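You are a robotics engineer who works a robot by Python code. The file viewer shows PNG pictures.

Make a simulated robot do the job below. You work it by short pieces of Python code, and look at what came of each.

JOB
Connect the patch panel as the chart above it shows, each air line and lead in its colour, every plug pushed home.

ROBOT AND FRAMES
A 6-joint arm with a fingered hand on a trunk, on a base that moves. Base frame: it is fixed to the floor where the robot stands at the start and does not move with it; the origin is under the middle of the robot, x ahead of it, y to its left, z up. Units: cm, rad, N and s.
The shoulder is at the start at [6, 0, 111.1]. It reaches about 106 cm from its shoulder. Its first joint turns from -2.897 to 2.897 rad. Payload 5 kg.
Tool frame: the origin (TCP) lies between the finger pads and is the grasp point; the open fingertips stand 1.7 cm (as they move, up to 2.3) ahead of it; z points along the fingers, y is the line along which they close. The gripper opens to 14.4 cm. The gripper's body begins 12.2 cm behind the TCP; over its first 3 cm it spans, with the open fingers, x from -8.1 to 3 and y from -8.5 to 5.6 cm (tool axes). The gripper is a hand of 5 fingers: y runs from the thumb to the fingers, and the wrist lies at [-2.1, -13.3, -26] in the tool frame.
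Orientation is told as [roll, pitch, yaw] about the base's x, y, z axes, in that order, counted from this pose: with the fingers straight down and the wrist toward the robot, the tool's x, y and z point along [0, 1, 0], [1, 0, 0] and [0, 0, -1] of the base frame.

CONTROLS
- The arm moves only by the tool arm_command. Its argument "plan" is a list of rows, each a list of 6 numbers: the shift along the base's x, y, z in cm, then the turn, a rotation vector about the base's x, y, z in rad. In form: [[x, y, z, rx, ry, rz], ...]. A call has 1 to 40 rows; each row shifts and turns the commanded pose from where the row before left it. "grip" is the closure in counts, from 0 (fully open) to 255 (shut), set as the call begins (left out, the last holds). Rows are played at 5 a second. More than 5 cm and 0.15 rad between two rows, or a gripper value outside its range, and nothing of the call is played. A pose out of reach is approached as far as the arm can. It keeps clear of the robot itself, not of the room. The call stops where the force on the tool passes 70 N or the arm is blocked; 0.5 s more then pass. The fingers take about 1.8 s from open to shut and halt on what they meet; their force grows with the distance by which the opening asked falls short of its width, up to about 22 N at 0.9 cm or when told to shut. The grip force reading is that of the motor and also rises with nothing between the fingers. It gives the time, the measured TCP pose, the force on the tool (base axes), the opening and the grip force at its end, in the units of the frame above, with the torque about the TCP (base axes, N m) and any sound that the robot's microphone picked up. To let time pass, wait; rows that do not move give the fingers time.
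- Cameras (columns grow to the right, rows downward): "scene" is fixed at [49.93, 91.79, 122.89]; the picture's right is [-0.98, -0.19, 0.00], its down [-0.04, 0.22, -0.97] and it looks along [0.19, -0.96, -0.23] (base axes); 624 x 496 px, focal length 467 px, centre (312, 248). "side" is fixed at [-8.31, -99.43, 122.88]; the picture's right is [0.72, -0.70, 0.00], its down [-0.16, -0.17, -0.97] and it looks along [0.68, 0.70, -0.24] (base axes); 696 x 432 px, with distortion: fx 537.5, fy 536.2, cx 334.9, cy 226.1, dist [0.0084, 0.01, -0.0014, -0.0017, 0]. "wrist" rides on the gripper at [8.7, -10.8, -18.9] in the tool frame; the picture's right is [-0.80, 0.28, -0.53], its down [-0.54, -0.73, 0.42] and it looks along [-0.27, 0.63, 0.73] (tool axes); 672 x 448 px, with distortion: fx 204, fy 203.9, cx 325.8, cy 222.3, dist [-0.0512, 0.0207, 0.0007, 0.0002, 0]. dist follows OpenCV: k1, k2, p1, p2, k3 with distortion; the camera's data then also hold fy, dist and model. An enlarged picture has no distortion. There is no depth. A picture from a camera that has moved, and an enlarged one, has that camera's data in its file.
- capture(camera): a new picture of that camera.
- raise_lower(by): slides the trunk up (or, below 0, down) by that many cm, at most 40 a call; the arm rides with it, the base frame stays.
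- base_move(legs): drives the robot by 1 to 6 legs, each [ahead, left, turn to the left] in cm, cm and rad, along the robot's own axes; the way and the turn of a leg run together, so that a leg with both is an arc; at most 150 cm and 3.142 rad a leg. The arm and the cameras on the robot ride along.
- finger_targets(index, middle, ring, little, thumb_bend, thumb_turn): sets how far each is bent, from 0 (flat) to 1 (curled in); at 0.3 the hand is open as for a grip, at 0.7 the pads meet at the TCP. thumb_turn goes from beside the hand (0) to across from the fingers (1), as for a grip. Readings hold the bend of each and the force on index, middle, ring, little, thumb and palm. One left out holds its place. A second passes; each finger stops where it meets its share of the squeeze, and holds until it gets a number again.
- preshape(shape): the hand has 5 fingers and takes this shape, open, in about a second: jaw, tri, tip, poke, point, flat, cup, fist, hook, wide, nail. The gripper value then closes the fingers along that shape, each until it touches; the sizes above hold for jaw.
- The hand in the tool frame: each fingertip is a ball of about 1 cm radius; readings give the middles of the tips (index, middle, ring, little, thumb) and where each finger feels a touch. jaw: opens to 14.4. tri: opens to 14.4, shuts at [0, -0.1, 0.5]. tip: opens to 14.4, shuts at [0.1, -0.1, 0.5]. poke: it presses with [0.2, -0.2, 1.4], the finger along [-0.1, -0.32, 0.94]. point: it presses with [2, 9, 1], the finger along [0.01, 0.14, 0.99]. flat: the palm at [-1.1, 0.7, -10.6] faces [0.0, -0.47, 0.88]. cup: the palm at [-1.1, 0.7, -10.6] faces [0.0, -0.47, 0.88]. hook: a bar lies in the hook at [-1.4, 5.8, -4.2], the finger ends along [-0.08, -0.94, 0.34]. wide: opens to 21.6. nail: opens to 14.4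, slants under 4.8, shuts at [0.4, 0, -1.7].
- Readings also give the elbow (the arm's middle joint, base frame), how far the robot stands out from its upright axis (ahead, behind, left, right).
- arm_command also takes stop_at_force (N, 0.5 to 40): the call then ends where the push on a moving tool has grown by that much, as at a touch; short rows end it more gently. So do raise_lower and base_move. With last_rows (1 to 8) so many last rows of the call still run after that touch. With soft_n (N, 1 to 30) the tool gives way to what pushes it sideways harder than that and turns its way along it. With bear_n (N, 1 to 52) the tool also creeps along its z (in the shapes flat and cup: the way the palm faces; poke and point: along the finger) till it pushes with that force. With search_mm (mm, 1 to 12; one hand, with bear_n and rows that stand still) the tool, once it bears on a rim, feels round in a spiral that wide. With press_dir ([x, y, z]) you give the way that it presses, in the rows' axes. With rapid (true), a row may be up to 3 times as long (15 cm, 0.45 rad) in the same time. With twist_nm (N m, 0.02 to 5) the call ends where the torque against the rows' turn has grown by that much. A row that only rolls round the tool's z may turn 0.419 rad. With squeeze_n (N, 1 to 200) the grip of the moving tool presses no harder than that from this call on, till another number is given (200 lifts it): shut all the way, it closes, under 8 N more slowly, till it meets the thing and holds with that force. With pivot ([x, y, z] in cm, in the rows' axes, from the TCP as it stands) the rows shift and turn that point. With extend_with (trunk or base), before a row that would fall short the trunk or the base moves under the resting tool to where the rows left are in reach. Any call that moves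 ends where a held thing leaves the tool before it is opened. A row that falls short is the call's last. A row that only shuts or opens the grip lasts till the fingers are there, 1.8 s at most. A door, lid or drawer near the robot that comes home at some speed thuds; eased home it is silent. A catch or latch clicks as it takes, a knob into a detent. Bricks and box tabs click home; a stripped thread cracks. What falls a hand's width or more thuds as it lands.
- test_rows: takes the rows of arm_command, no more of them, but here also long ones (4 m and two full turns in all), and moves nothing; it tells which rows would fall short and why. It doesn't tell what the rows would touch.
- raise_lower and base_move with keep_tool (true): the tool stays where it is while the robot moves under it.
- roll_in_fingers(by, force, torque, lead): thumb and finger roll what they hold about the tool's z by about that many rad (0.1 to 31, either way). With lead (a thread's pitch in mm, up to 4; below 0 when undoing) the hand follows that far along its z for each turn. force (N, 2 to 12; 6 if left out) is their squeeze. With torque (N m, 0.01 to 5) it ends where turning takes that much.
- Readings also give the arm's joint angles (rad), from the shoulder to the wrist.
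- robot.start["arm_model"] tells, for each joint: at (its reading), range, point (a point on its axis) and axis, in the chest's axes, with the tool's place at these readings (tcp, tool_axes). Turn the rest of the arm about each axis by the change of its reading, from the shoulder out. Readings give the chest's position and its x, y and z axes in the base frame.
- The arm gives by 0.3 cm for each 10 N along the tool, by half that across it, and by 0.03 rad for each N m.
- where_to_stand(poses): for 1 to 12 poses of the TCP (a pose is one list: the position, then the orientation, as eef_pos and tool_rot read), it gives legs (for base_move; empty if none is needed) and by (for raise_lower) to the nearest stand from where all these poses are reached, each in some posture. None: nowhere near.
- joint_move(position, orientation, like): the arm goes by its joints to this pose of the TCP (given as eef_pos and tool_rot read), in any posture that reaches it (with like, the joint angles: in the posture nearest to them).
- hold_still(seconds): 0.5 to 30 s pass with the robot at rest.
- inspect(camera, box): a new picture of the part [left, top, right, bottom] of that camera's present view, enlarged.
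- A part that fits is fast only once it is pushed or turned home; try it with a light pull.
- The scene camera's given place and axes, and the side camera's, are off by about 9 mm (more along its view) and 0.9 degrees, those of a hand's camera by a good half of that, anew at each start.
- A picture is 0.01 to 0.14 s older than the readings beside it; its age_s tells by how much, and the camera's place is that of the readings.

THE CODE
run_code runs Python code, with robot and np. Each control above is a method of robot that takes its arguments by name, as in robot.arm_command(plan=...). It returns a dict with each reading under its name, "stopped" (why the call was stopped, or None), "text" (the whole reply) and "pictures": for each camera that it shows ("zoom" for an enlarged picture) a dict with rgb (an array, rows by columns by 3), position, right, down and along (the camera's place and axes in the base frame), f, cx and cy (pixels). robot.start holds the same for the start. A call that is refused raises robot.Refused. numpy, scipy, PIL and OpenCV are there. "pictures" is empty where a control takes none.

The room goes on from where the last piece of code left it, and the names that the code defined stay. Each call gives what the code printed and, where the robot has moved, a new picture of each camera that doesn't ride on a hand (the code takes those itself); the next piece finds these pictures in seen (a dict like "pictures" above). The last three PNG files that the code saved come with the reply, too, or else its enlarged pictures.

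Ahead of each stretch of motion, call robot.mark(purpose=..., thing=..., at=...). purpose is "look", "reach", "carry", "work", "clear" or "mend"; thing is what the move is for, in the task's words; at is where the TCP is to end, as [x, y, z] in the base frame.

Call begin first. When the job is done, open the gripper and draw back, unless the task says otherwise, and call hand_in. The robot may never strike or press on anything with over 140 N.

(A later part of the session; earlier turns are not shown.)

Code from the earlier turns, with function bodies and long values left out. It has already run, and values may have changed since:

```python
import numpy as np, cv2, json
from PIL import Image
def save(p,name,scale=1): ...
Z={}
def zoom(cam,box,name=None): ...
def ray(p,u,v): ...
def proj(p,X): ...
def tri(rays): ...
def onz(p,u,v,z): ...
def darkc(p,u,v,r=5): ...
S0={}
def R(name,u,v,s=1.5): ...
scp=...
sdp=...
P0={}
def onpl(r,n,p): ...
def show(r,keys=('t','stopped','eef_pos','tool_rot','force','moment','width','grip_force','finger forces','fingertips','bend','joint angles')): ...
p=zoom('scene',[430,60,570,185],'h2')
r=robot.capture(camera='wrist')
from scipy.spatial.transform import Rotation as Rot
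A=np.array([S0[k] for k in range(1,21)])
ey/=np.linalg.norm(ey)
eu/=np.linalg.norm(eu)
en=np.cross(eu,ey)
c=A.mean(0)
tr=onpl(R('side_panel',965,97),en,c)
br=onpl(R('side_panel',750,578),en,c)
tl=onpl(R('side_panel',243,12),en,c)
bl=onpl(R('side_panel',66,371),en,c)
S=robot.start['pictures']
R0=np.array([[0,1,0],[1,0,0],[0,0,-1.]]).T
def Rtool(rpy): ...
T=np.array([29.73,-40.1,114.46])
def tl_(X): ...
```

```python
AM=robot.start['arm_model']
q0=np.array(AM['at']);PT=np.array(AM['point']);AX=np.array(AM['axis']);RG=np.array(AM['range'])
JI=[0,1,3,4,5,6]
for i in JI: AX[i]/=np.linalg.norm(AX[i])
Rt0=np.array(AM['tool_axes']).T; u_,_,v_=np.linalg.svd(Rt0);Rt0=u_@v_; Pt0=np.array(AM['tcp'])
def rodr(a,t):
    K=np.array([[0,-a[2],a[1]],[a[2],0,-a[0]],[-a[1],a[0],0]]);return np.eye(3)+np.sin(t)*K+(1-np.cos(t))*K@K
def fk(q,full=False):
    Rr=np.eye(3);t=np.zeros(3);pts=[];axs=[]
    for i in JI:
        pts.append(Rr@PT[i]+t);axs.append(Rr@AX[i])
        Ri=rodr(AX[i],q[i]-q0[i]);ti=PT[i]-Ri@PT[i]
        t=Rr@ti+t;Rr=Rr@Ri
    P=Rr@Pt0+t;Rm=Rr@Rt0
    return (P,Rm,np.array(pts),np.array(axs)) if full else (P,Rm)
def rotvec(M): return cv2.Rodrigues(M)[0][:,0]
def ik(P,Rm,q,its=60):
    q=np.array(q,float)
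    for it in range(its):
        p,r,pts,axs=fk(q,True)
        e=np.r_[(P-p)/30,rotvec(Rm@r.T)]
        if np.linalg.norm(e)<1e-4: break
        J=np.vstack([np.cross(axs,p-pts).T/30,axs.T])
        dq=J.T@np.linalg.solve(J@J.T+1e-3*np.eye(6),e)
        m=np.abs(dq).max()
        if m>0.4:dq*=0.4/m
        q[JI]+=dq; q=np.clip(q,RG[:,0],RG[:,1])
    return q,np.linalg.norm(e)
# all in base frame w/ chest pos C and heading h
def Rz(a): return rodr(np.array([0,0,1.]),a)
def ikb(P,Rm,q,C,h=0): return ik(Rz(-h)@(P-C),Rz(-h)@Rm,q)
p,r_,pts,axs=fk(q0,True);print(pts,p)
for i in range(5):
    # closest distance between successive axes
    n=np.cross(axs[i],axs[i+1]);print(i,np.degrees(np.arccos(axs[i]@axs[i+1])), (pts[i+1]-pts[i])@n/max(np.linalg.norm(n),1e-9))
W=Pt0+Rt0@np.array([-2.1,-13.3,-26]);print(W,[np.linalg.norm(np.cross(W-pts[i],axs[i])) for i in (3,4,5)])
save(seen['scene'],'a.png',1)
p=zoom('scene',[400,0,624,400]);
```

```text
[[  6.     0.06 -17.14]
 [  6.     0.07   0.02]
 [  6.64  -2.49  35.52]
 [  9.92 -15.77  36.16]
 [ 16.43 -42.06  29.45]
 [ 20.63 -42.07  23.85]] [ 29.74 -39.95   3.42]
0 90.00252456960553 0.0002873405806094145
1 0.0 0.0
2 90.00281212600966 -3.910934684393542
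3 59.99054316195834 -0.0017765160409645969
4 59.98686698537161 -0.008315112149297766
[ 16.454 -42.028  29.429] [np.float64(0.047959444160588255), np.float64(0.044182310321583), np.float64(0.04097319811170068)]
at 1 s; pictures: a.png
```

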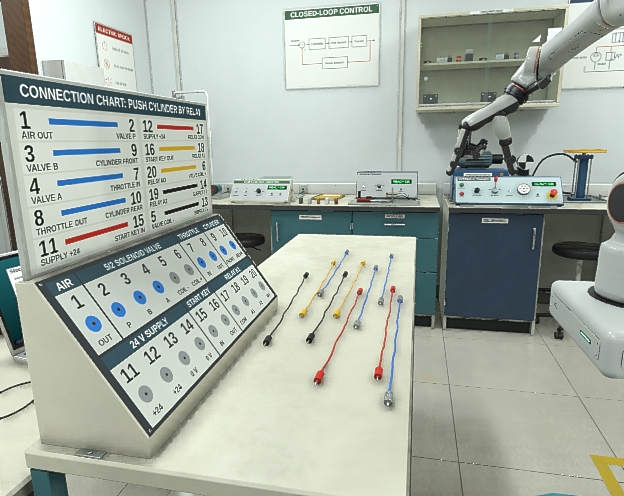

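```python
off=np.array([0.7,0.4,0])
for nm,q,x in [('little pip',(614,372),-7.6),('little dip',(538,383),-6.9),('ring pip',(598,410),-4.8),('ring dip',(497,410),-4.6),('little mcp',(610,225),-7.6),('lowest mid',(490,460),-1.4),('lowest mid pip',(590,447),-1.4)]:
    X=onpl(R('h1',*q),np.array([0,1,0]),T+off+[0,x,0]);print(nm,tl_(X-off))
for nm,q,x in [('cam',(735,135),9),('camback',(770,105),9),('camfront',(700,160),9),('idx pip',(220,543),1.8),('idx mcp',(262,390),2.2),('th mcp',(502,490),1.5),('flange',(560,205),-2.1)]:
    X=onpl(R('h2',*q),np.array([0,1,0]),T+off+[0,x,0]);print(nm,tl_(X-off))
```

```text
little pip [-7.6    2.369 -6.155]
little dip [-6.9   -0.571 -5.819]
ring pip [-4.8    3.745 -4.609]
ring dip [-4.6   -0.809 -4.776]
little mcp [ -7.6     2.349 -11.375]
lowest mid [-1.4    0.969 -2.643]
lowest mid pip [-1.4    5.909 -2.889]
cam [  9.    -11.43  -20.926]
camback [  9.    -12.578 -22.005]
camfront [  9.    -10.252 -20.023]
idx pip [ 1.8    6.034 -5.072]
idx mcp [  2.2     4.78  -11.559]
th mcp [ 1.5   -5.514 -7.359]
flange [ -2.1    -7.493 -19.334]
at 1 s; pictures: none, as the robot has not moved
```

```python
HS=np.array([[0.1,1.75,0.5,1.0],[0.3,3.0,-1.4,1.15],[0.6,4.3,-4.4,1.25],[0.9,4.5,-8,1.3],[1.2,4.7,-11.3,1.5],
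[0,-1.75,0.4,1.05],[0.2,-3,-2.4,1.3],[0.3,-4.0,-7,1.6],[0.3,-4.5,-10,2.0],[0.3,-4.5,-13,2.2],
[-1.4,5.2,-4.2,1.25],[-1.3,1.5,-3.8,1.2],[-3.8,4.2,-4.7,1.2],[-3.6,0,-4.9,1.2],[-3.7,2,-4.7,1.1],[-6.5,2.7,-6.2,1.2],[-5.8,-0.3,-5.9,1.2],[-6.5,2.6,-9,1.2],[-6.6,2.5,-11.4,1.5],[-3.8,4,-11,1.5],[-1.3,4.8,-11.3,1.5],
[-5.5,-1,-13.5,2.6],[0.6,0,-14,2.6],[-2.2,-4.5,-16.5,4.2],[-2.1,-7.5,-19,4.6],[-2.1,-10.3,-22,4.8],[-2.1,-13.3,-26,5.5],[9.2,-11.5,-20.8,2.9],[5.5,-9,-19.5,1.5]])
ZT=81.5
Sx={k:S0[k]-off for k in S0}
PY=(-16.9,42.3)
poly=np.array([[80.0,70],[80.0,84.6],[94.7,105.1],[95.5,105.3],[95.5,131.6],[97.5,131.6],[97.5,70]])
def dpoly(xz):
    d=np.full(len(xz),1e9);ins=np.zeros(len(xz),bool)
    for i in range(len(poly)):
        a,b=poly[i],poly[(i+1)%len(poly)];ab=b-a
        t=np.clip(((xz-a)@ab)/(ab@ab),0,1);d=np.minimum(d,np.linalg.norm(xz-a-t[:,None]*ab,axis=1))
        cnd=((a[1]>xz[:,1])!=(b[1]>xz[:,1]))&(xz[:,0]<(b[0]-a[0])*(xz[:,1]-a[1])/((b[1]-a[1])+1e-12)+a[0]);ins^=cnd
    return np.where(ins,-d,d)
def dpanel(X):
    xz=np.stack([X[:,0]-0.027*(X[:,1]-13),X[:,2]],1);d=dpoly(xz)
    dy=np.maximum(PY[0]-X[:,1],X[:,1]-PY[1])
    return np.where(dy>0,np.hypot(np.maximum(d,0),dy),d)
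def dseg(X,a,b):
    ab=b-a;t=np.clip((X-a)@ab/(ab@ab),0,1);return np.linalg.norm(X-a-t[:,None]*ab,axis=1)
def clear(P,Rm,plugs=(),skip=(0,5),elbow=None):
    X=P+HS[:,:3]@Rm.T;rad=HS[:,3].copy()
    if elbow is not None:
        Wp=X[26];E=np.array([Wp+(elbow-Wp)*t for t in (0.15,0.3,0.5,0.75,1)]);X=np.vstack([X,E]);rad=np.r_[rad,[5.5]*5]
    m=np.ones(len(X),bool);m[list(skip)]=False
    dt=(X[:,2]-ZT-rad);dp=dpanel(X)-rad
    dq=np.full(len(X),99.)
    for k in plugs: dq=np.minimum(dq,dseg(X,Sx[k],Sx[k]+en*4.5)-0.7-rad)
    return dt[m].min(),dp[m].min(),dq.min()
PC=np.array([0.05,0,0.6])
def graspR(a,up,th,typ):
    # a: pin direction, up: side from which the hand comes
    up=up-a*(up@a);up=up/np.linalg.norm(up);s,c=np.sin(th),np.cos(th)
    z=a*s-up*c; x=(a*c+up*s)*(1 if typ=='A' else -1)
    return np.stack([x,np.cross(z,x),z],1)
def insR(roll,th,typ): return graspR(-en,eu*np.cos(roll)+ey*np.sin(roll),th,typ)
for typ,ths in (('A',(30,35,40,45,50)),('B',(40,45,50,55,60))):
  for th in ths:
    t=np.radians(th);Rm=graspR(np.array([0,1.,0]),np.array([0,0,1.]),t,typ)
    print(typ,th,'table',round(clear(np.array([60,0,ZT+1.05])-Rm@PC,Rm,skip=(0,5,1,6))[0],1))
    for k in (15,5):
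        out=[]
        for roll in range(-120,121,20):
            Rm=insR(np.radians(roll),t,typ);P=Sx[k]+en*1.8-Rm@PC
            c=clear(P,Rm,[j for j in Sx if j!=k],skip=(0,5,1,6));out.append('%4d:%4.1f/%4.1f'%(roll,min(c[:2]),c[2]))
        print('  ',k,' '.join(out))
```

```text
A 30 table 2.5
   15 -120: 1.3/-0.9 -100: 1.5/ 1.1  -80: 1.6/-0.1  -60: 1.1/-0.4  -40:-1.0/-0.9  -20:-1.3/-0.2    0: 0.1/ 0.5   20: 1.5/ 0.2   40: 1.4/-1.4   60: 1.4/-0.0   80: 0.3/ 1.1  100:-6.2/ 0.6  120:-11.2/-0.4
   5 -120: 1.6/-0.8 -100: 1.6/ 1.1  -80:-2.4/ 0.6  -60:-1.8/-0.4  -40:-2.3/-0.9  -20:-2.2/-0.2    0:-1.7/ 1.3   20:-3.8/ 0.4   40: 0.5/-0.4   60: 1.5/-0.1   80: 1.4/ 1.1  100: 1.4/-0.1  120:-1.3/-0.4
A 35 table 1.7
   15 -120: 2.0/-0.0 -100: 2.7/ 1.2  -80: 2.7/ 0.6  -60: 2.7/-0.4  -40: 0.8/-1.1  -20: 0.5/-0.2    0: 2.0/ 1.3   20: 2.8/ 0.3   40: 2.8/-0.5   60: 2.8/ 0.1   80: 1.4/ 1.2  100:-5.0/ 1.0  120:-9.9/-0.4
   5 -120: 2.8/-0.0 -100: 2.8/ 1.2  -80:-0.7/ 1.0  -60:-3.6/-0.4  -40:-1.5/-1.1  -20:-1.3/-0.2    0:-2.7/ 1.3   20:-2.0/ 0.3   40: 2.3/-0.3   60: 2.8/ 0.1   80: 2.8/ 1.2  100: 2.8/ 0.6  120:-0.0/-0.4
A 40 table 0.8
   15 -120: 2.8/ 0.3 -100: 3.1/ 1.4  -80: 3.1/ 1.4  -60: 3.1/-0.3  -40: 2.6/-1.4  -20: 2.4/-0.2    0: 3.1/ 1.2   20: 3.1/ 0.3   40: 3.1/-0.2   60: 3.1/ 0.3   80: 2.5/ 1.4  100:-3.8/ 1.4  120:-8.6/-0.3
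   5 -120: 3.2/ 0.3 -100: 3.2/ 1.3  -80: 0.9/ 1.4  -60:-2.5/-0.3  -40:-3.4/-1.4  -20:-3.1/-0.2    0:-3.2/ 1.2   20:-0.1/ 0.3   40: 3.2/-0.2   60: 3.2/ 0.3   80: 3.2/ 1.4  100: 3.2/ 1.4  120: 1.3/-0.3
A 45 table 0.0
   15 -120: 3.5/ 0.6 -100: 3.5/ 1.6  -80: 3.5/ 1.8  -60: 3.5/-0.1  -40: 3.5/-1.4  -20: 3.5/-0.2    0: 3.5/ 1.0   20: 3.5/ 0.3   40: 3.5/-0.1   60: 3.5/ 0.6   80: 3.5/ 1.6  100:-2.6/ 1.8  120:-7.2/-0.1
   5 -120: 3.5/ 0.6 -100: 3.5/ 1.6  -80: 2.6/ 1.8  -60:-0.7/-0.1  -40:-2.6/-1.4  -20:-2.7/-0.2    0:-1.2/ 1.0   20: 1.8/ 0.3   40: 3.6/-0.1   60: 3.6/ 0.6   80: 3.6/ 1.6  100: 3.5/ 1.7  120: 2.7/-0.1
A 50 table -0.8
   15 -120: 3.9/ 0.8 -100: 3.8/ 2.0  -80: 3.8/ 1.9  -60: 3.8/ 0.1  -40: 3.8/-1.2  -20: 3.8/-0.0    0: 3.8/ 0.8   20: 3.8/ 0.3   40: 3.8/ 0.0   60: 3.8/ 0.8   80: 3.8/ 2.0  100:-1.4/ 1.9  120:-5.8/ 0.1
   5 -120: 3.8/ 0.8 -100: 3.8/ 2.0  -80: 3.9/ 2.0  -60: 1.0/ 0.1  -40:-0.7/-1.2  -20:-0.8/-0.0    0: 0.8/ 0.8   20: 3.8/ 0.3   40: 3.9/ 0.0   60: 3.9/ 0.8   80: 3.9/ 2.0  100: 3.9/ 1.9  120: 3.9/ 0.1
B 40 table 3.3
   15 -120:-7.1/-0.5 -100:-2.6/-1.0  -80:-0.2/-0.5  -60:-0.2/ 0.5  -40:-0.2/-0.9  -20:-0.2/-0.9    0:-0.2/-0.0   20:-0.2/-0.9   40:-0.3/-1.0   60:-0.3/-0.5   80:-0.3/-1.0  100:-0.3/-0.5  120: 0.0/ 0.5
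   5 -120:-0.2/-0.5 -100:-0.2/-1.1  -80:-0.2/-0.5  -60:-0.2/ 0.5  -40:-0.1/-0.1  -20:-0.3/ 0.3    0:-0.1/ 1.1   20:-0.2/ 0.1   40:-0.4/-1.0   60:-0.2/-0.5   80:-0.2/-1.0  100:-0.3/-0.5  120:-0.3/ 0.5
B 45 table 2.9
   15 -120:-5.5/-0.4 -100:-1.3/-1.1  -80: 0.6/-0.5  -60: 0.6/ 0.8  -40: 0.6/-0.6  -20: 0.6/-0.2    0: 0.6/ 0.6   20: 0.6/-0.5   40: 0.6/-0.7   60: 0.5/-0.4   80: 0.5/-1.1  100: 0.5/-0.5  120: 0.8/ 0.8
   5 -120: 0.6/-0.4 -100: 0.6/-1.1  -80: 0.7/-0.5  -60: 0.7/ 0.8  -40: 0.7/ 0.0  -20: 0.4/ 0.3    0: 0.6/ 1.0   20: 0.6/ 0.0   40: 0.6/-0.7   60: 0.6/-0.4   80: 0.6/-1.1  100: 0.6/-0.5  120: 0.6/ 0.8
B 50 table 2.6
   15 -120:-3.8/-0.3 -100:-0.1/-1.1  -80: 1.4/-0.6  -60: 1.4/ 1.0  -40: 1.4/ 0.1  -20: 1.4/-0.1    0: 1.4/ 0.8   20: 1.4/ 0.0   40: 1.4/-0.8   60: 1.4/-0.3   80: 1.3/-1.1  100: 1.3/-0.6  120: 1.3/ 1.0
   5 -120: 1.4/-0.3 -100: 1.5/-1.1  -80: 1.5/-0.6  -60: 1.5/ 1.0  -40: 1.5/ 0.2  -20: 1.1/ 0.3    0: 1.3/ 1.0   20: 1.5/ 0.0   40: 1.5/-0.9   60: 1.4/-0.3   80: 1.4/-1.1  100: 1.4/-0.6  120: 1.4/ 1.0
B 55 table 2.2
   15 -120:-2.2/-0.3 -100: 1.0/-0.7  -80: 2.2/-0.7  -60: 2.2/ 1.2  -40: 2.2/ 0.4  -20: 2.2/ 0.3    0: 2.2/ 0.9   20: 2.2/ 0.1   40: 2.2/-0.9   60: 2.2/-0.3   80: 2.2/-0.7  100: 2.1/-0.7  120: 1.8/ 1.2
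   5 -120: 2.3/-0.3 -100: 2.3/-0.7  -80: 2.3/-0.7  -60: 2.3/ 1.2  -40: 2.3/ 0.4  -20: 1.8/ 0.3    0: 2.0/ 0.9   20: 2.3/ 0.1   40: 2.3/-0.9   60: 2.2/-0.3   80: 2.2/-0.8  100: 2.2/-0.7  120: 2.2/ 1.2
B 60 table 0.9
   15 -120:-0.7/-0.5 -100: 2.1/-0.8  -80: 3.0/-0.8  -60: 3.0/ 1.1  -40: 3.0/ 0.6  -20: 3.0/ 0.3    0: 3.0/ 0.9   20: 3.0/-0.1   40: 3.0/-0.8   60: 3.0/-0.5   80: 3.0/-0.8  100: 2.9/-0.8  120: 2.4/ 1.1
   5 -120: 3.1/-0.5 -100: 3.1/-0.8  -80: 3.1/-0.8  -60: 3.1/ 1.1  -40: 3.0/ 0.6  -20: 2.6/ 0.3    0: 2.8/ 0.9   20: 3.1/-0.1   40: 3.1/-0.8   60: 3.0/-0.5   80: 3.0/-0.8  100: 3.0/-0.8  120: 3.0/ 1.1
at 1 s; pictures: none, as the robot has not moved
```

```python
THA=np.radians(36);THB=np.radians(52)
Px={k:P0[k]-off for k in P0}
UP=np.array([0,0,1.])
def pickpose(c,a,typ):
    Rm=graspR(np.array(a,float),UP,THA if typ=='A' else THB,typ);return np.array([c[0],c[1],ZT+1.05])-Rm@PC,Rm
def inspose(k,roll,typ,back=1.8):
    Rm=insR(np.radians(roll),THA if typ=='A' else THB,typ);return Sx[k]+en*back-Rm@PC,Rm
def interp(Pa,Ra,Pb,Rb,n):
    rv=rotvec(Rb@Ra.T);return [(Pa+(Pb-Pa)*t,Rot.from_rotvec(rv*t).as_matrix()@Ra) for t in np.linspace(0,1,n+1)[1:]]
def track(path,q,C,h=0):
    qs=[];es=[]
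    for P,Rm in path:
        q,e=ikb(P,Rm,q,C,h);qs.append(q);es.append(e)
    return np.array(qs),max(es)
for C in ([9,12,111.05],):
  C=np.array(C);Ps=T+C-[0,0,111.05]
  print(C)
  Pa,Ra=pickpose(Px['K1a'],[0,1,0],'A');qs,e=track(interp(Ps,R0,Pa,Ra,15),q0,C);qa=qs[-1];print('K1a',qa,e)
  for k in ['K2a','Y2a','Y1a','R1a','R2a','B1a','B2a','B3a','B4a']:
    qs,e=track(interp(Pa,Ra,*pickpose(Px[k],[0,1,0],'A'),10),qa,C);print(k,qs[-1],round(e,3),np.abs(qs[:,5]).min().round(2))
  for k,roll in [(11,5),(13,5),(14,5),(16,5),(20,5),(1,75),(3,75),(5,75),(8,75),(10,75)]:
    qs,e=track(interp(Pa,Ra,*inspose(k,roll,'A'),15),qa,C);print('A',k,roll,qs[-1],round(e,3),np.abs(qs[:,5]).min().round(2))
  Pb,Rb=pickpose([70,-25],[-0.2,-1,0]/np.hypot(0.2,1),'B')
  qs,e=track(interp(Pa,Ra,Pb,Rb,15),qa,C);qb=qs[-1];print('Bpick',qb,e,np.abs(qs[:,5]).min().round(2))
  for c in [(78,-43),(70,-55),(60,-40),(65,-5),(55,0)]:
    qs,e=track(interp(Pb,Rb,*pickpose(c,[0,-1,0],'B'),15),qb,C);print('Bpick',c,qs[-1],round(e,3),np.abs(qs[:,5]).min().round(2))
  for k,roll in [(13,0),(15,0),(17,0),(20,0),(2,0),(7,0),(9,0),(10,0),(2,-60),(10,-60)]:
    qs,e=track(interp(Pb,Rb,*inspose(k,roll,'B'),15),qb,C);print('B',k,roll,qs[-1],round(e,3),np.abs(qs[:,5]).min().round(2))
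  Pi,Ri=inspose(15,0,'A');qs,e=track(interp(Pa,Ra,Pi,Ri,15),qa,C);qi=qs[-1]
  for c in [(78,-43),(70,-55),(60,-40),(70,-25),(65,-5),(55,0)]:
    qs,e=track(interp(Pi,Ri,*pickpose(c,[0,-1,0],'A'),15),qi,C);print('A180 pick',c,qs[-1],round(e,3),np.abs(qs[:,5]).min().round(2))
```

```text
[  9.    12.   111.05]
K1a [ 0.611  0.645  0.     1.999  1.162  0.97  -1.854] 2.1091987651755486e-05
K2a [ 0.478  0.748  0.     1.789  1.182  0.907 -1.674] 0.0 0.91
Y2a [ 0.756  0.87   0.     1.546  0.834  1.145 -1.66 ] 0.0 0.98
Y1a [ 0.868  0.773  0.     1.74   0.814  1.173 -1.81 ] 0.0 0.99
R1a [ 0.547  0.382  0.     2.566  1.523  0.954 -2.281] 0.029 0.94
R2a [ 0.323  0.478  0.     2.354  1.659  0.853 -2.096] 0.0 0.85
B1a [ 0.304  0.289  0.     2.566  1.834  0.939 -2.373] 0.384 0.92
B2a [ 1.119  0.844  0.     1.599  0.554  1.381 -1.901] 0.0 1.0
B3a [ 0.879  0.639  0.     2.012  0.911  1.116 -1.948] 0.0 0.98
B4a [ 0.934  1.156  0.     0.988  0.523  1.459 -1.583] 0.0 1.0
A 11 5 [-0.617  1.302  0.     0.343  2.862 -2.404 -0.139] 0.843 0.08
A 13 5 [-0.443  0.976  0.     1.     2.862 -1.832 -0.415] 0.42 0.08
A 14 5 [-0.366  0.895  0.     1.153  2.862 -1.698 -0.486] 0.153 0.08
A 16 5 [-0.204  0.792  0.     1.337  2.826 -1.499 -0.621] 0.0 0.08
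A 20 5 [ 0.146  0.757  0.     1.396  2.619 -1.213 -0.927] 0.0 0.08
A 1 75 [-0.722  1.349  0.     0.619  2.225 -2.05  -0.843] 1.792 0.05
A 3 75 [-0.59   0.145  0.     2.227  2.862  0.124 -3.002] 1.964 0.12
A 5 75 [-0.564 -0.001  0.     2.433  2.862  0.233 -3.002] 2.101 0.23
A 8 75 [-0.297  0.064  0.     2.416  2.862  0.48  -3.002] 1.891 0.46
A 10 75 [-0.056  0.229  0.     2.262  2.862  0.64  -3.002] 1.623 0.46
Bpick [ 0.321  0.71   0.     1.958  1.195 -0.849 -1.357] 7.687000768691637e-05 0.06
Bpick (78, -43) [ 0.62   0.94   0.     1.477  0.584 -0.418 -1.383] 0.0 0.42
Bpick (70, -55) [ 0.85   0.988  0.     1.381 -0.048 -0.33  -0.942] 0.0 0.33
Bpick (60, -40) [ 0.797  0.666  0.     2.053  0.206 -0.737 -0.947] 0.0 0.74
Bpick (65, -5) [-0.07   0.554  0.     2.315  1.311 -1.049 -1.117] 0.0 0.86
Bpick (55, 0) [-0.277  0.462  0.     2.566  1.468 -1.182 -0.923] 0.007 0.87
B 13 0 [-0.026  0.68   0.     1.515 -1.982 -0.993  1.208] 0.0 0.15
B 15 0 [ 0.157  0.69   0.     1.497 -1.975 -1.137  1.14 ] 0.0 0.18
B 17 0 [ 0.332  0.753  0.     1.387 -1.979 -1.307  1.123] 0.0 0.22
B 20 0 [ 0.561  0.967  0.     1.007 -1.949 -1.635  1.21 ] 0.0 0.24
B 2 0 [-0.105  0.793  0.     1.065  0.38   1.216 -2.171] 0.0 0.03
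B 7 0 [ 0.3    0.871  0.     0.929 -1.952 -1.595  1.501] 0.0 0.09
B 9 0 [ 0.446  1.08   0.     0.56  -1.844 -1.884  1.624] 0.0 0.14
B 10 0 [ 0.512  1.319  0.     0.126 -1.702 -2.157  1.836] 0.051 0.15
B 2 -60 [ 0.028  0.681  0.     1.719 -0.755 -1.148  0.986] 0.0 0.4
B 10 -60 [ 0.703  1.101  0.     0.937 -1.133 -1.736  1.68 ] 0.0 0.37
A180 pick (78, -43) [ 0.449  1.601  0.     0.115  2.862 -2.206  0.479] 0.419 1.59
A180 pick (70, -55) [ 0.628  1.371  0.     0.557  2.795 -1.8    0.304] 0.256 1.55
A180 pick (60, -40) [ 0.536  1.07   0.     1.155  2.842 -1.674  0.536] 0.092 1.54
A180 pick (70, -25) [ 0.267  1.178  0.     0.93   2.862 -1.999  0.779] 0.393 1.59
A180 pick (65, -5) [-0.045  0.954  0.     1.337  2.862 -1.971  1.074] 0.653 1.61
A180 pick (55, 0) [-0.135  0.753  0.     1.742  2.862 -1.747  1.106] 0.581 1.6
at 1 s; pictures: none, as the robot has not moved
```

```python
def allik(P,Rm,C,h=0):
    sols=[]
    Pl=Rz(-h)@(P-C);Rl=Rz(-h)@Rm;Wl=Pl+Rl@np.array([-2.1,-13.3,-26])
    a1=-np.arctan2(Wl[1],Wl[0]-6)
    for q5 in (-2.2,-0.7,0.7,2.2):
        for q6 in (-1.2,1.2):
            for q7 in (-2,0,2):
                q,e=ik(Pl,Rl,[a1,0.7,0,1.6,q5,q6,q7],40)
                if e<1e-3 and not any(np.abs(q-s).max()<0.05 for s in sols): sols.append(q)
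    return sorted(sols,key=lambda q:-q[5])
def ps(nm,pose,C): print(nm.ljust(18),'   '.join(str(np.round(s[JI],2)) for s in allik(*pose,C)))
C=np.array([8,12,111.05])
for k in ['K2a','Y2a','R1a','B1a','B4a']: ps(k,pickpose(Px[k],[0,1,0],'A'),C)
for k,roll in [(11,0),(11,20),(11,70),(14,0),(14,20),(14,70),(20,0),(20,20),(20,70),(1,45),(1,75),(5,45),(5,75),(10,75),(14,-90),(5,-100)]: ps('A %d %d'%(k,roll),inspose(k,roll,'A'),C)
for c in [(78,-43),(70,-25),(60,-40),(65,-5)]: ps('Bp %s'%(c,),pickpose(c,[0,-1,0],'B'),C)
for c in [(78,-43),(70,-25),(60,-40),(65,-5)]: ps('Ap %s'%(c,),pickpose(c,[0,-1,0],'A'),C)
for k,roll in [(13,0),(13,-60),(19,0),(19,-60),(2,0),(2,-60),(6,0),(6,-60),(10,0),(10,-60)]: ps('B %d %d'%(k,roll),inspose(k,roll,'B'),C)
```

```text
K2a                [ 0.47  0.76  1.76  1.17  0.9  -1.65]   [ 0.47  0.76  1.76 -1.49 -0.9   1.97]
Y2a                [ 0.74  0.89  1.51  0.83  1.14 -1.64]   [ 0.74  0.89  1.51 -1.69 -1.14  2.13]
R1a                [ 0.53  0.39  2.55  1.53  0.95 -2.26]   [ 0.53  0.39  2.55 -1.11 -0.95  1.38]
B1a                
B4a                [ 0.92  1.18  0.95  0.52  1.46 -1.56]   [ 0.92  1.18  0.95 -1.78 -1.46  2.43]
A 11 0             
A 11 20            
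A 11 70            [-0.77  1.37  0.8  -2.22  2.14  1.12]   [-0.77  1.37  0.8   2.4  -2.14 -0.54]
A 14 0             [-0.33  0.91  1.1  -1.13  1.7   1.6 ]
A 14 20            [-0.43  0.96  1.14 -1.43  1.75  1.59]   [-0.43  0.96  1.14  2.79 -1.75 -0.48]
A 14 70            [-0.58  1.06  1.44 -2.21  1.91  1.57]   [-0.58  1.06  1.43  2.17 -1.91 -0.34]
A 20 0             [ 0.17  0.8   1.3  -1.1   1.26  1.47]   [ 0.17  0.8   1.3   2.74 -1.26 -0.98]
A 20 20            [ 0.08  0.76  1.49 -1.49  1.2   1.71]   [ 0.08  0.76  1.49  2.31 -1.2  -0.78]
A 20 70            [ 0.01  0.88  1.85 -2.62  1.61  2.  ]   [ 0.01  0.88  1.85  1.49 -1.61 -0.18]
A 1 45             
A 1 75             [-0.71  1.41  0.51 -2.29  2.03  0.88]   [-0.71  1.41  0.51  2.21 -2.03 -0.9 ]
A 5 45             [-0.41  0.95  1.09 -1.84  1.78  1.35]   [-0.41  0.95  1.09  2.41 -1.78 -0.69]
A 5 75             [-0.45  0.93  1.42 -2.32  1.78  1.46]   [-0.45  0.93  1.42  1.93 -1.78 -0.57]
A 10 75            [ 0.02  0.79  1.71 -2.6   1.48  1.83]   [ 0.02  0.79  1.7   1.4  -1.48 -0.45]
A 14 -90           [0.18 0.78 1.49 0.43 1.31 1.46]   [ 0.18  0.78  1.49 -1.98 -1.31 -0.95]
A 5 -100           [0.28 0.85 1.17 0.38 1.61 1.51]   [ 0.28  0.85  1.17 -1.8  -1.61 -0.67]
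Bp (78, -43)       [ 0.61  0.96  1.44 -2.72  0.4   1.51]   [ 0.61  0.96  1.44  0.62 -0.4  -1.43]
Bp (70, -25)       [ 0.39  0.68  2.03 -2.74  0.78  1.53]   [ 0.39  0.68  2.03  0.81 -0.78 -1.21]
Bp (60, -40)       [ 0.78  0.68  2.03  0.23 -0.72 -0.96]
Bp (65, -5)        [-0.07  0.57  2.29 -2.38  1.04  1.45]   [-0.07  0.57  2.29  1.32 -1.04 -1.14]
Ap (78, -43)       
Ap (70, -25)       [ 0.28  1.21  0.88 -1.33  2.01  2.57]
Ap (60, -40)       [ 0.53  1.1   1.11 -1.32  1.7   2.64]   [ 0.53  1.1   1.1   2.86 -1.7   0.53]
Ap (65, -5)        [-0.01  0.97  1.34 -1.11  1.92  2.93]
B 13 0             [-0.03  0.7   1.47  0.61  1.01 -2.45]   [-0.03  0.71  1.47 -1.99 -1.01  1.23]
B 13 -60           [ 0.14  0.79  1.87 -0.66 -1.38  0.84]
B 19 0             [ 0.48  0.9   1.12  0.28  1.53 -2.85]   [ 0.48  0.9   1.12 -1.97 -1.53  1.19]
B 19 -60           [ 0.7   1.04  1.35  1.01  1.7  -2.86]   [ 0.7   1.04  1.34 -1.1  -1.7   1.32]
B 2 0              [-0.1   0.83  1.    0.36  1.24 -2.16]   [-0.1   0.83  1.   -2.09 -1.24  1.67]
B 2 -60            [ 0.03  0.7   1.68  1.75  1.14 -2.76]   [ 0.03  0.7   1.68 -0.77 -1.14  1.  ]
B 6 0              [ 0.22  0.86  0.95  0.28  1.52 -2.5 ]   [ 0.22  0.86  0.95 -1.98 -1.52  1.53]
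B 6 -60            [ 0.4   0.8   1.51  1.31  1.42 -2.68]   [ 0.4   0.8   1.51 -1.02 -1.42  1.28]
B 10 0             
B 10 -60           [ 0.69  1.13  0.88  0.95  1.73 -2.5 ]   [ 0.69  1.13  0.88 -1.14 -1.73  1.7 ]
at 1 s; pictures: none, as the robot has not moved
```

```python
robot.mark(purpose='reach',thing='black lead plug',at=[75.8,4.9,82.5])
ST=robot.base_move(legs=[[9,12,0]]);print(ST['text'])
r=robot.capture(camera='wrist');Z['w1']=r['pictures']['wrist'];save(Z['w1'],'a.png',1.5)
print({k:v for k,v in Z['w1'].items() if k!='rgb'}); print(r.keys())
uv=proj(Z['w1'],np.array([Sx[k] for k in range(1,21)]));print(uv.min(0),uv.max(0))
```

```text
t: 2.4
eef_pos: [38.8, -27.99, 114.34]
tool_rot: [0.003, 0.002, 0.0]
force: [-0.2, 0.1, -0.1]
moment: [0.03, -0.02, 0.02]
width: 14.0
grip_force: 0.1
shape: tip
bend: [0.32, 0.93, 0.95, 0.96, 0.31, 0.97]
finger forces: [0.1, 0.0, 0.0, 0.1, 0.1, 0.0]
fingertips: [[0.11, 7.57, 0.65], [-1.2, -0.52, -6.68], [-3.47, -1.03, -7.96], [-5.09, -1.2, -8.77], [0.0, -8.33, 0.3]]
joint angles: [1.328, -0.035, 0.0, 1.85, 0.246, 1.459, -1.948]
elbow: [15.64, 9.86, 146.7]
trunk travel left (down, up): [-52.0, 7.0]
robot x, y, heading: [8.93, 12.56, 0.001]
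stands out: [38.6, 31.9, 31.9, 49.0]
chest position: [9.06, 12.07, 111.13]
chest axes: [[1.0, 0.0, 0.0004], [0.0, 1.0, 0.0011], [-0.0004, -0.0011, 1.0]]
{'position': array([ 28.18, -19.2 , 133.2 ]), 'right': array([ 0.283, -0.797,  0.533]), 'down': array([-0.726, -0.541, -0.425]), 'along': array([ 0.627, -0.266, -0.732]), 'f': 204.0, 'cx': 325.8, 'cy': 222.3, 'fy': 203.9, 'dist': array([-0.051,  0.021,  0.001,  0.   ,  0.   ]), 'model': 'radial', 'age_s': 0.04}
dict_keys(['stopped', 'text', 'taken', 'pictures'])
[121.01  -27.023] [304.019 148.487]
at 2 s; pictures: scene, side, a.png
```

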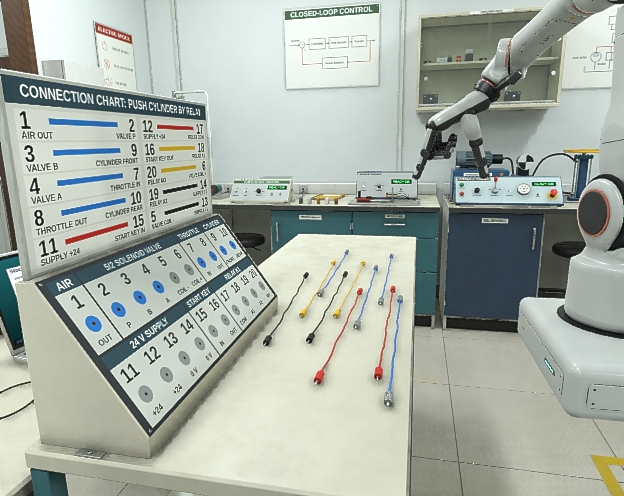

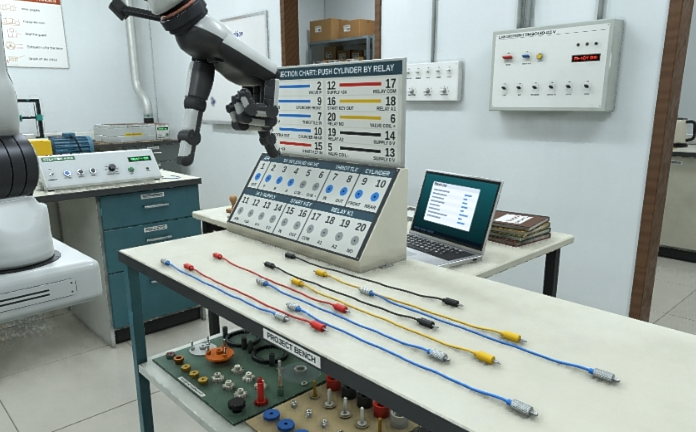

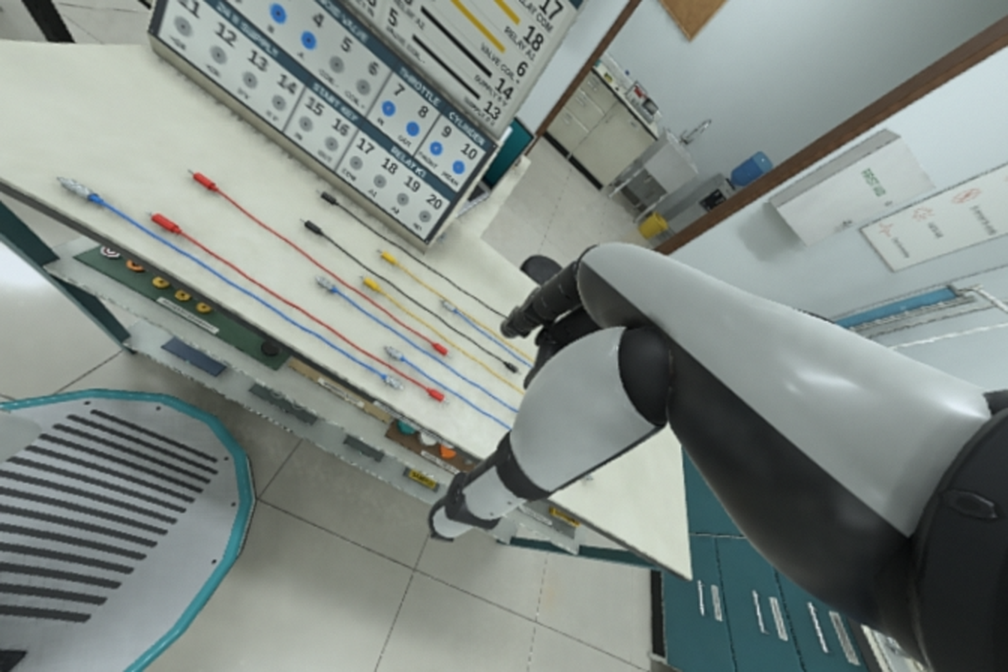

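```python
def rect(p,c,half=2.5,res=0.04,e1=None,e2=None):
    e1=-ey if e1 is None else e1; e2=-eu if e2 is None else e2
    g=np.arange(-half,half+1e-6,res);a,b=np.meshgrid(g,g)
    X=c+a[...,None]*e1+b[...,None]*e2
    uv=proj(p,X.reshape(-1,3)).reshape(len(g),len(g),2).astype(np.float32)
    h,w=p['rgb'].shape[:2]
    ok=(uv[...,0]>=0)&(uv[...,0]<w-1)&(uv[...,1]>=0)&(uv[...,1]<h-1)
    return cv2.remap(p['rgb'],uv[...,0],uv[...,1],cv2.INTER_CUBIC),ok
pa=zoom('wrist',[105,0,225,80],'w1a');pb=zoom('wrist',[190,55,325,165],'w1b')
print({k:v for k,v in pb.items() if k!='rgb'})
rows=[]
for p,SS in ((Z['sd_panel'],S0),(Z['sc_panel'],S0),(pb,Sx)):
    rows.append(np.hstack([rect(p,SS[k])[0] for k in (7,8,9,10,17,18,19,20)]))
Image.fromarray(np.vstack(rows)).save('a.png');save(pa,'b.png');save(pb,'c.png')
```

```text
{'position': array([ 28.18, -19.2 , 133.2 ]), 'right': array([ 0.283, -0.797,  0.533]), 'down': array([-0.726, -0.541, -0.425]), 'along': array([ 0.627, -0.266, -0.732]), 'f': 790.3, 'cx': 609.6, 'cy': 671.0, 'age_s': 0.04}
at 2 s; pictures: a.png, b.png, c.png
```

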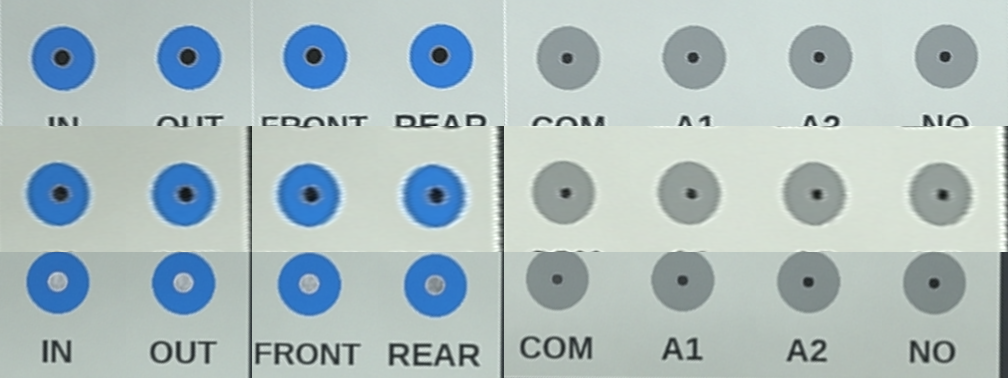

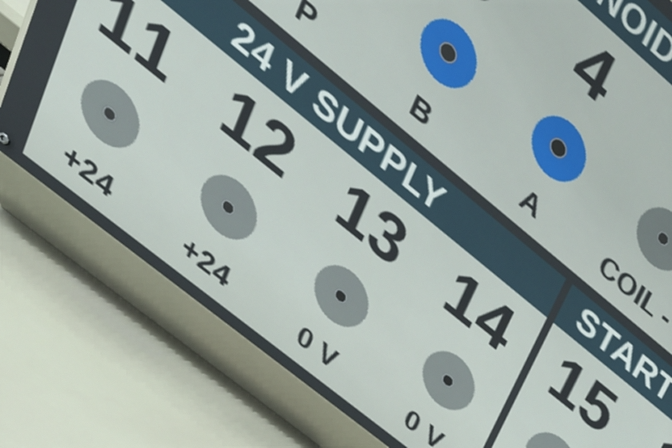

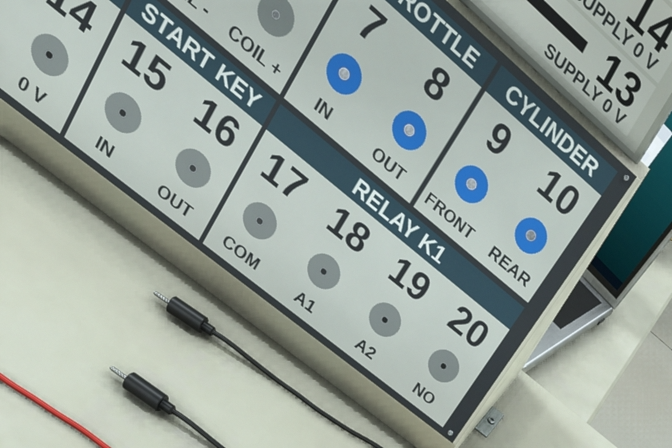

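```python
from scipy import ndimage as ndi
from scipy.interpolate import CubicSpline, PchipInterpolator
def findring(p,c,half=2.8,res=0.04,maxoff=1.6):
    im,ok=rect(p,c,half,res)
    if ok.mean()<0.5: return None
    g=im[...,0].astype(float);bg=np.percentile(g[ok],75)
    for fr in (0.84,):
        m=ndi.binary_fill_holes((g<bg*fr)&ok);lab,n=ndi.label(m);best=None
        for i in range(1,n+1):
            mm=lab==i;ar=mm.sum()*res*res
            if 4.2<ar<5.9:
                yy,xx=np.nonzero(mm);cy,cx=yy.mean(),xx.mean()
                rr=np.hypot(yy-cy,xx-cx).max()*res
                if rr<1.47 and ok[ndi.binary_dilation(mm,iterations=2)].all() and min(yy.min(),xx.min())>0 and max(yy.max(),xx.max())<len(g)-1:
                    o=np.array([cx*res-half,cy*res-half])
                    if np.linalg.norm(o)<maxoff and (best is None or np.linalg.norm(o)<np.linalg.norm(best)): best=o
        if best is not None: return c-best[0]*ey-best[1]*eu
    return None
def camaxes(p):
    M=np.stack([p['right'],p['down'],p['along']],1);u,_,v=np.linalg.svd(M);return u@v
OBS=[];VIEWS={}
def addrings(p,cam,view,SS,**kw):
    VIEWS.setdefault(view,(cam,np.array(p['position'],float),camaxes(p)));got=[]
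    for k in range(1,21):
        X=findring(p,SS[k],**kw)
        if X is None: continue
        c=(X-p['position'])@np.stack([p['right'],p['down'],p['along']],1)
        OBS.append((view,k,c[:2]/c[2]));got.append(k)
    return got
print(addrings(Z['sd_panel'],'side','side',S0),addrings(Z['sc_panel'],'scene','scene',S0))
Sw={k:Sx[k]+0.9*eu for k in Sx}
print(addrings(pa,'wrist','w1',Sw),addrings(pb,'wrist','w1',Sw))
def pose(r): return np.array(r['eef_pos'],float),Rtool(r['tool_rot'])
def chest(r): return np.array(r['chest position'],float),float(np.arctan2(r['chest axes'][0][1],r['chest axes'][0][0]))
def torows(P,Rm,path):
    rows=[]
    for Pn,Rn in path:
        rows.append([float(x) for x in np.r_[Pn-P,rotvec(Rn@Rm.T)]]);P,Rm=Pn,Rn
    return rows
def resample(dense,vmax=4.0,wmax=0.125,ease=(2,3),extra=None):
    # dense: list of (P,R) incl. start; equal-effort rows with eased ends
    d=[max(np.linalg.norm(b[0]-a[0])/vmax,np.linalg.norm(rotvec(b[1]@a[1].T))/wmax) for a,b in zip(dense[:-1],dense[1:])]
    if extra is not None: d=np.maximum(d,extra)
    s=np.r_[0,np.cumsum(d)];L=s[-1]
    n=1
    while True:
        w=np.array([min(1,(i+1)/(ease[0]+0.5),(n-i)/(ease[1]+0.5)) for i in range(n)])
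        if w.sum()>=L: break
        n+=1
    out=[]
    for t in np.cumsum(w)/w.sum()*L:
        i=min(np.searchsorted(s,t,side='right')-1,len(d)-1);f=min(1,(t-s[i])/max(d[i],1e-9))
        a,b=dense[i],dense[i+1]
        out.append((a[0]+(b[0]-a[0])*f,Rot.from_rotvec(rotvec(b[1]@a[1].T)*f).as_matrix()@a[1]))
    return out
def bez(pts,t):
    pts=[np.array(p,float) for p in pts]
    while len(pts)>1: pts=[a+(b-a)*t for a,b in zip(pts[:-1],pts[1:])]
    return pts[0]
def sstep(t,a=0,b=1): x=np.clip((t-a)/(b-a),0,1);return x*x*(3-2*x)
def curve(P,Rm,ctrl,Pn,Rn,win=(0,0.9),n=80):
    rv=rotvec(Rn@Rm.T)
    return [(bez([P]+list(ctrl)+[Pn],t),Rot.from_rotvec(rv*np.clip((t-win[0])/(win[1]-win[0]),0,1)).as_matrix()@Rm) for t in np.linspace(0,1,n)]
def check(path,plugs=(),verbose=True):
    C,h=chest(ST);qs,e=track(path,ST['joint angles'],C,h)
    cl=np.array([clear(P,Rm,plugs,elbow=C+Rz(h)@fk(q,True)[2][2]) for (P,Rm),q in zip(path,qs)])
    dq=np.abs(np.diff(np.vstack([ST['joint angles'],qs]),axis=0)).max()
    if verbose: print('rows',len(path),'ikerr %.3f'%e,'max dq %.2f'%dq,'clear table/panel/plugs',cl.min(0).round(1),'end q',qs[-1][JI].round(2))
    return e,dq,cl.min(0),qs
def play(path,grip=None,**kw):
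    global ST
    rows=torows(*pose(ST),path)
    if grip is not None: kw['grip']=int(grip)
    ST=robot.arm_command(plan=rows,**kw)
    P,Rm=pose(ST)
    print('t',ST['t'],'stopped',ST['stopped'],'pos',P,'err',(P-path[-1][0]).round(2),'rot err',rotvec(Rm@path[-1][1].T).round(3),'F',ST['force'],'w',ST['width'],'ff',ST['finger forces'],'q',np.array(ST['joint angles'])[JI].round(2), 'chest z',ST['chest position'][2])
    return ST
def yawv(a,deg): return Rz(np.radians(deg))@np.array(a,float)
Pg,Rg=pickpose(Px['K2a'],yawv([0,1,0],-15),'A')
Ph=Pg+[-2.5,-1.5,8]
P,Rm=pose(ST)
path=resample(curve(P,Rm,[P+[18,18,-4]],Ph,Rg))
check(path);print(robot.test_rows(plan=torows(P,Rm,path))['text'])
```

```text
[1, 2, 3, 4, 5, 6, 7, 8, 9, 10, 11, 12, 13, 14, 15, 16, 17, 18, 19, 20] [1, 2, 3, 4, 5, 6, 7, 8, 9, 10, 11, 12, 13, 14, 15, 16, 17, 18, 19, 20]
[3, 4, 11, 12, 13, 14] [7, 8, 9, 10, 14, 15, 16, 17, 18, 19, 20]
rows 16 ikerr 0.000 max dq 0.13 clear table/panel/plugs [ 9.5  5.9 99. ] end q [ 0.5   0.45  2.05  1.37  0.74 -1.56]
every row is in reach
fingertips at the last pose, as now bent (base frame): [[80.6, 1.7, 90.7], [71.4, -1.5, 95.8], [70.3, -3.7, 95.5], [69.6, -5.4, 95.2], [65.2, 5.5, 90.9]]
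at 2 s; pictures: scene, side
```

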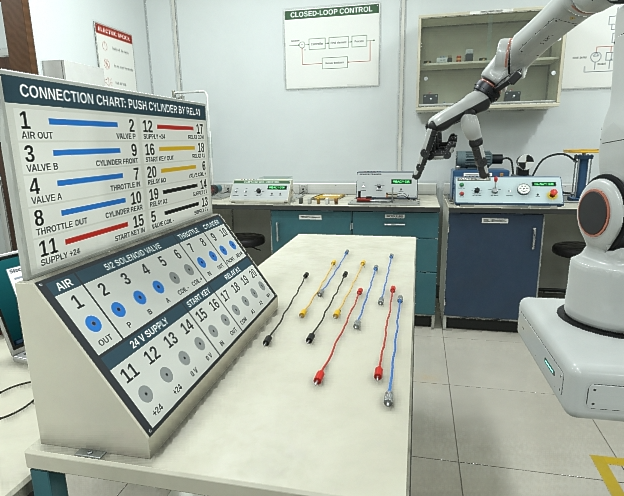

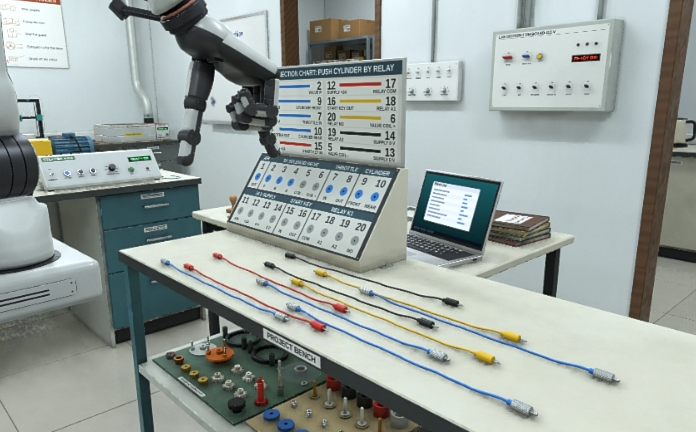

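```python
play(path,grip=200);print(ST['text'])
r=robot.capture(camera='wrist');Z['w2']=r['pictures']['wrist'];save(Z['w2'],'a.png',1.5)
def look(cam,X,half,name=None):
    p=(robot.start['pictures'][cam] if cam!='wrist' else robot.capture(camera='wrist')['pictures']['wrist'])
    u,v=proj(p,X)[0];dist=(np.array(X)-p['position'])@p['along'];h,w=p['rgb'].shape[:2]
    hh=max(half*p['f']/dist,h/12);ww=hh*w/h
    l=np.clip(u-ww,0,max(0,w-2*ww));t=np.clip(v-hh,0,max(0,h-2*hh))
    return zoom(cam,[l,t,min(w,l+2*ww),min(h,t+2*hh)],name)
P,Rm=pose(ST)
save(look('scene',P+[0,0,-1],10,'s2'),'b.png',1.5);save(look('side',P+[0,0,-1],10,'d2'),'c.png',1.5)
```

```text
t 6.7 stopped None pos [73.17  3.15 91.  ] err [-0.03  0.15 -0.01] rot err [-0.008  0.004 -0.003] F [-1.1, -0.1, -0.2] w 3.07 ff [0.1, 0.1, 0.1, 0.0, 0.0, 0.0] q [ 0.49  0.44  2.06  1.37  0.73 -1.54] chest z 111.06
t: 6.7
eef_pos: [73.17, 3.15, 91.0]
tool_rot: [0.619, 0.002, -0.265]
force: [-1.1, -0.1, -0.2]
moment: [0.0, 0.0, 0.0]
width: 3.07
grip_force: 0.1
shape: tip
bend: [0.61, 0.93, 0.95, 0.96, 0.61, 1.0]
finger forces: [0.1, 0.1, 0.1, 0.0, 0.0, 0.0]
fingertips: [[0.09, 2.52, 0.59], [-1.17, -0.48, -6.55], [-3.56, -0.94, -7.77], [-5.19, -1.21, -8.86], [-0.03, -2.75, 0.52]]
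joint angles: [0.492, 0.436, 0.0, 2.059, 1.368, 0.731, -1.545]
elbow: [31.59, 3.76, 141.56]
joints allow a turn about the tool's z of: [0.349, -1.571]
trunk travel left (down, up): [-52.0, 7.0]
robot x, y, heading: [8.95, 12.58, 0.001]
stands out: [69.9, 31.9, 31.9, 31.9]
chest position: [9.15, 12.21, 111.06]
chest axes: [[1.0, 0.0, -0.0009], [0.0, 1.0, 0.0002], [0.0009, -0.0002, 1.0]]
at 7 s; pictures: scene, side, a.png, b.png, c.png
```

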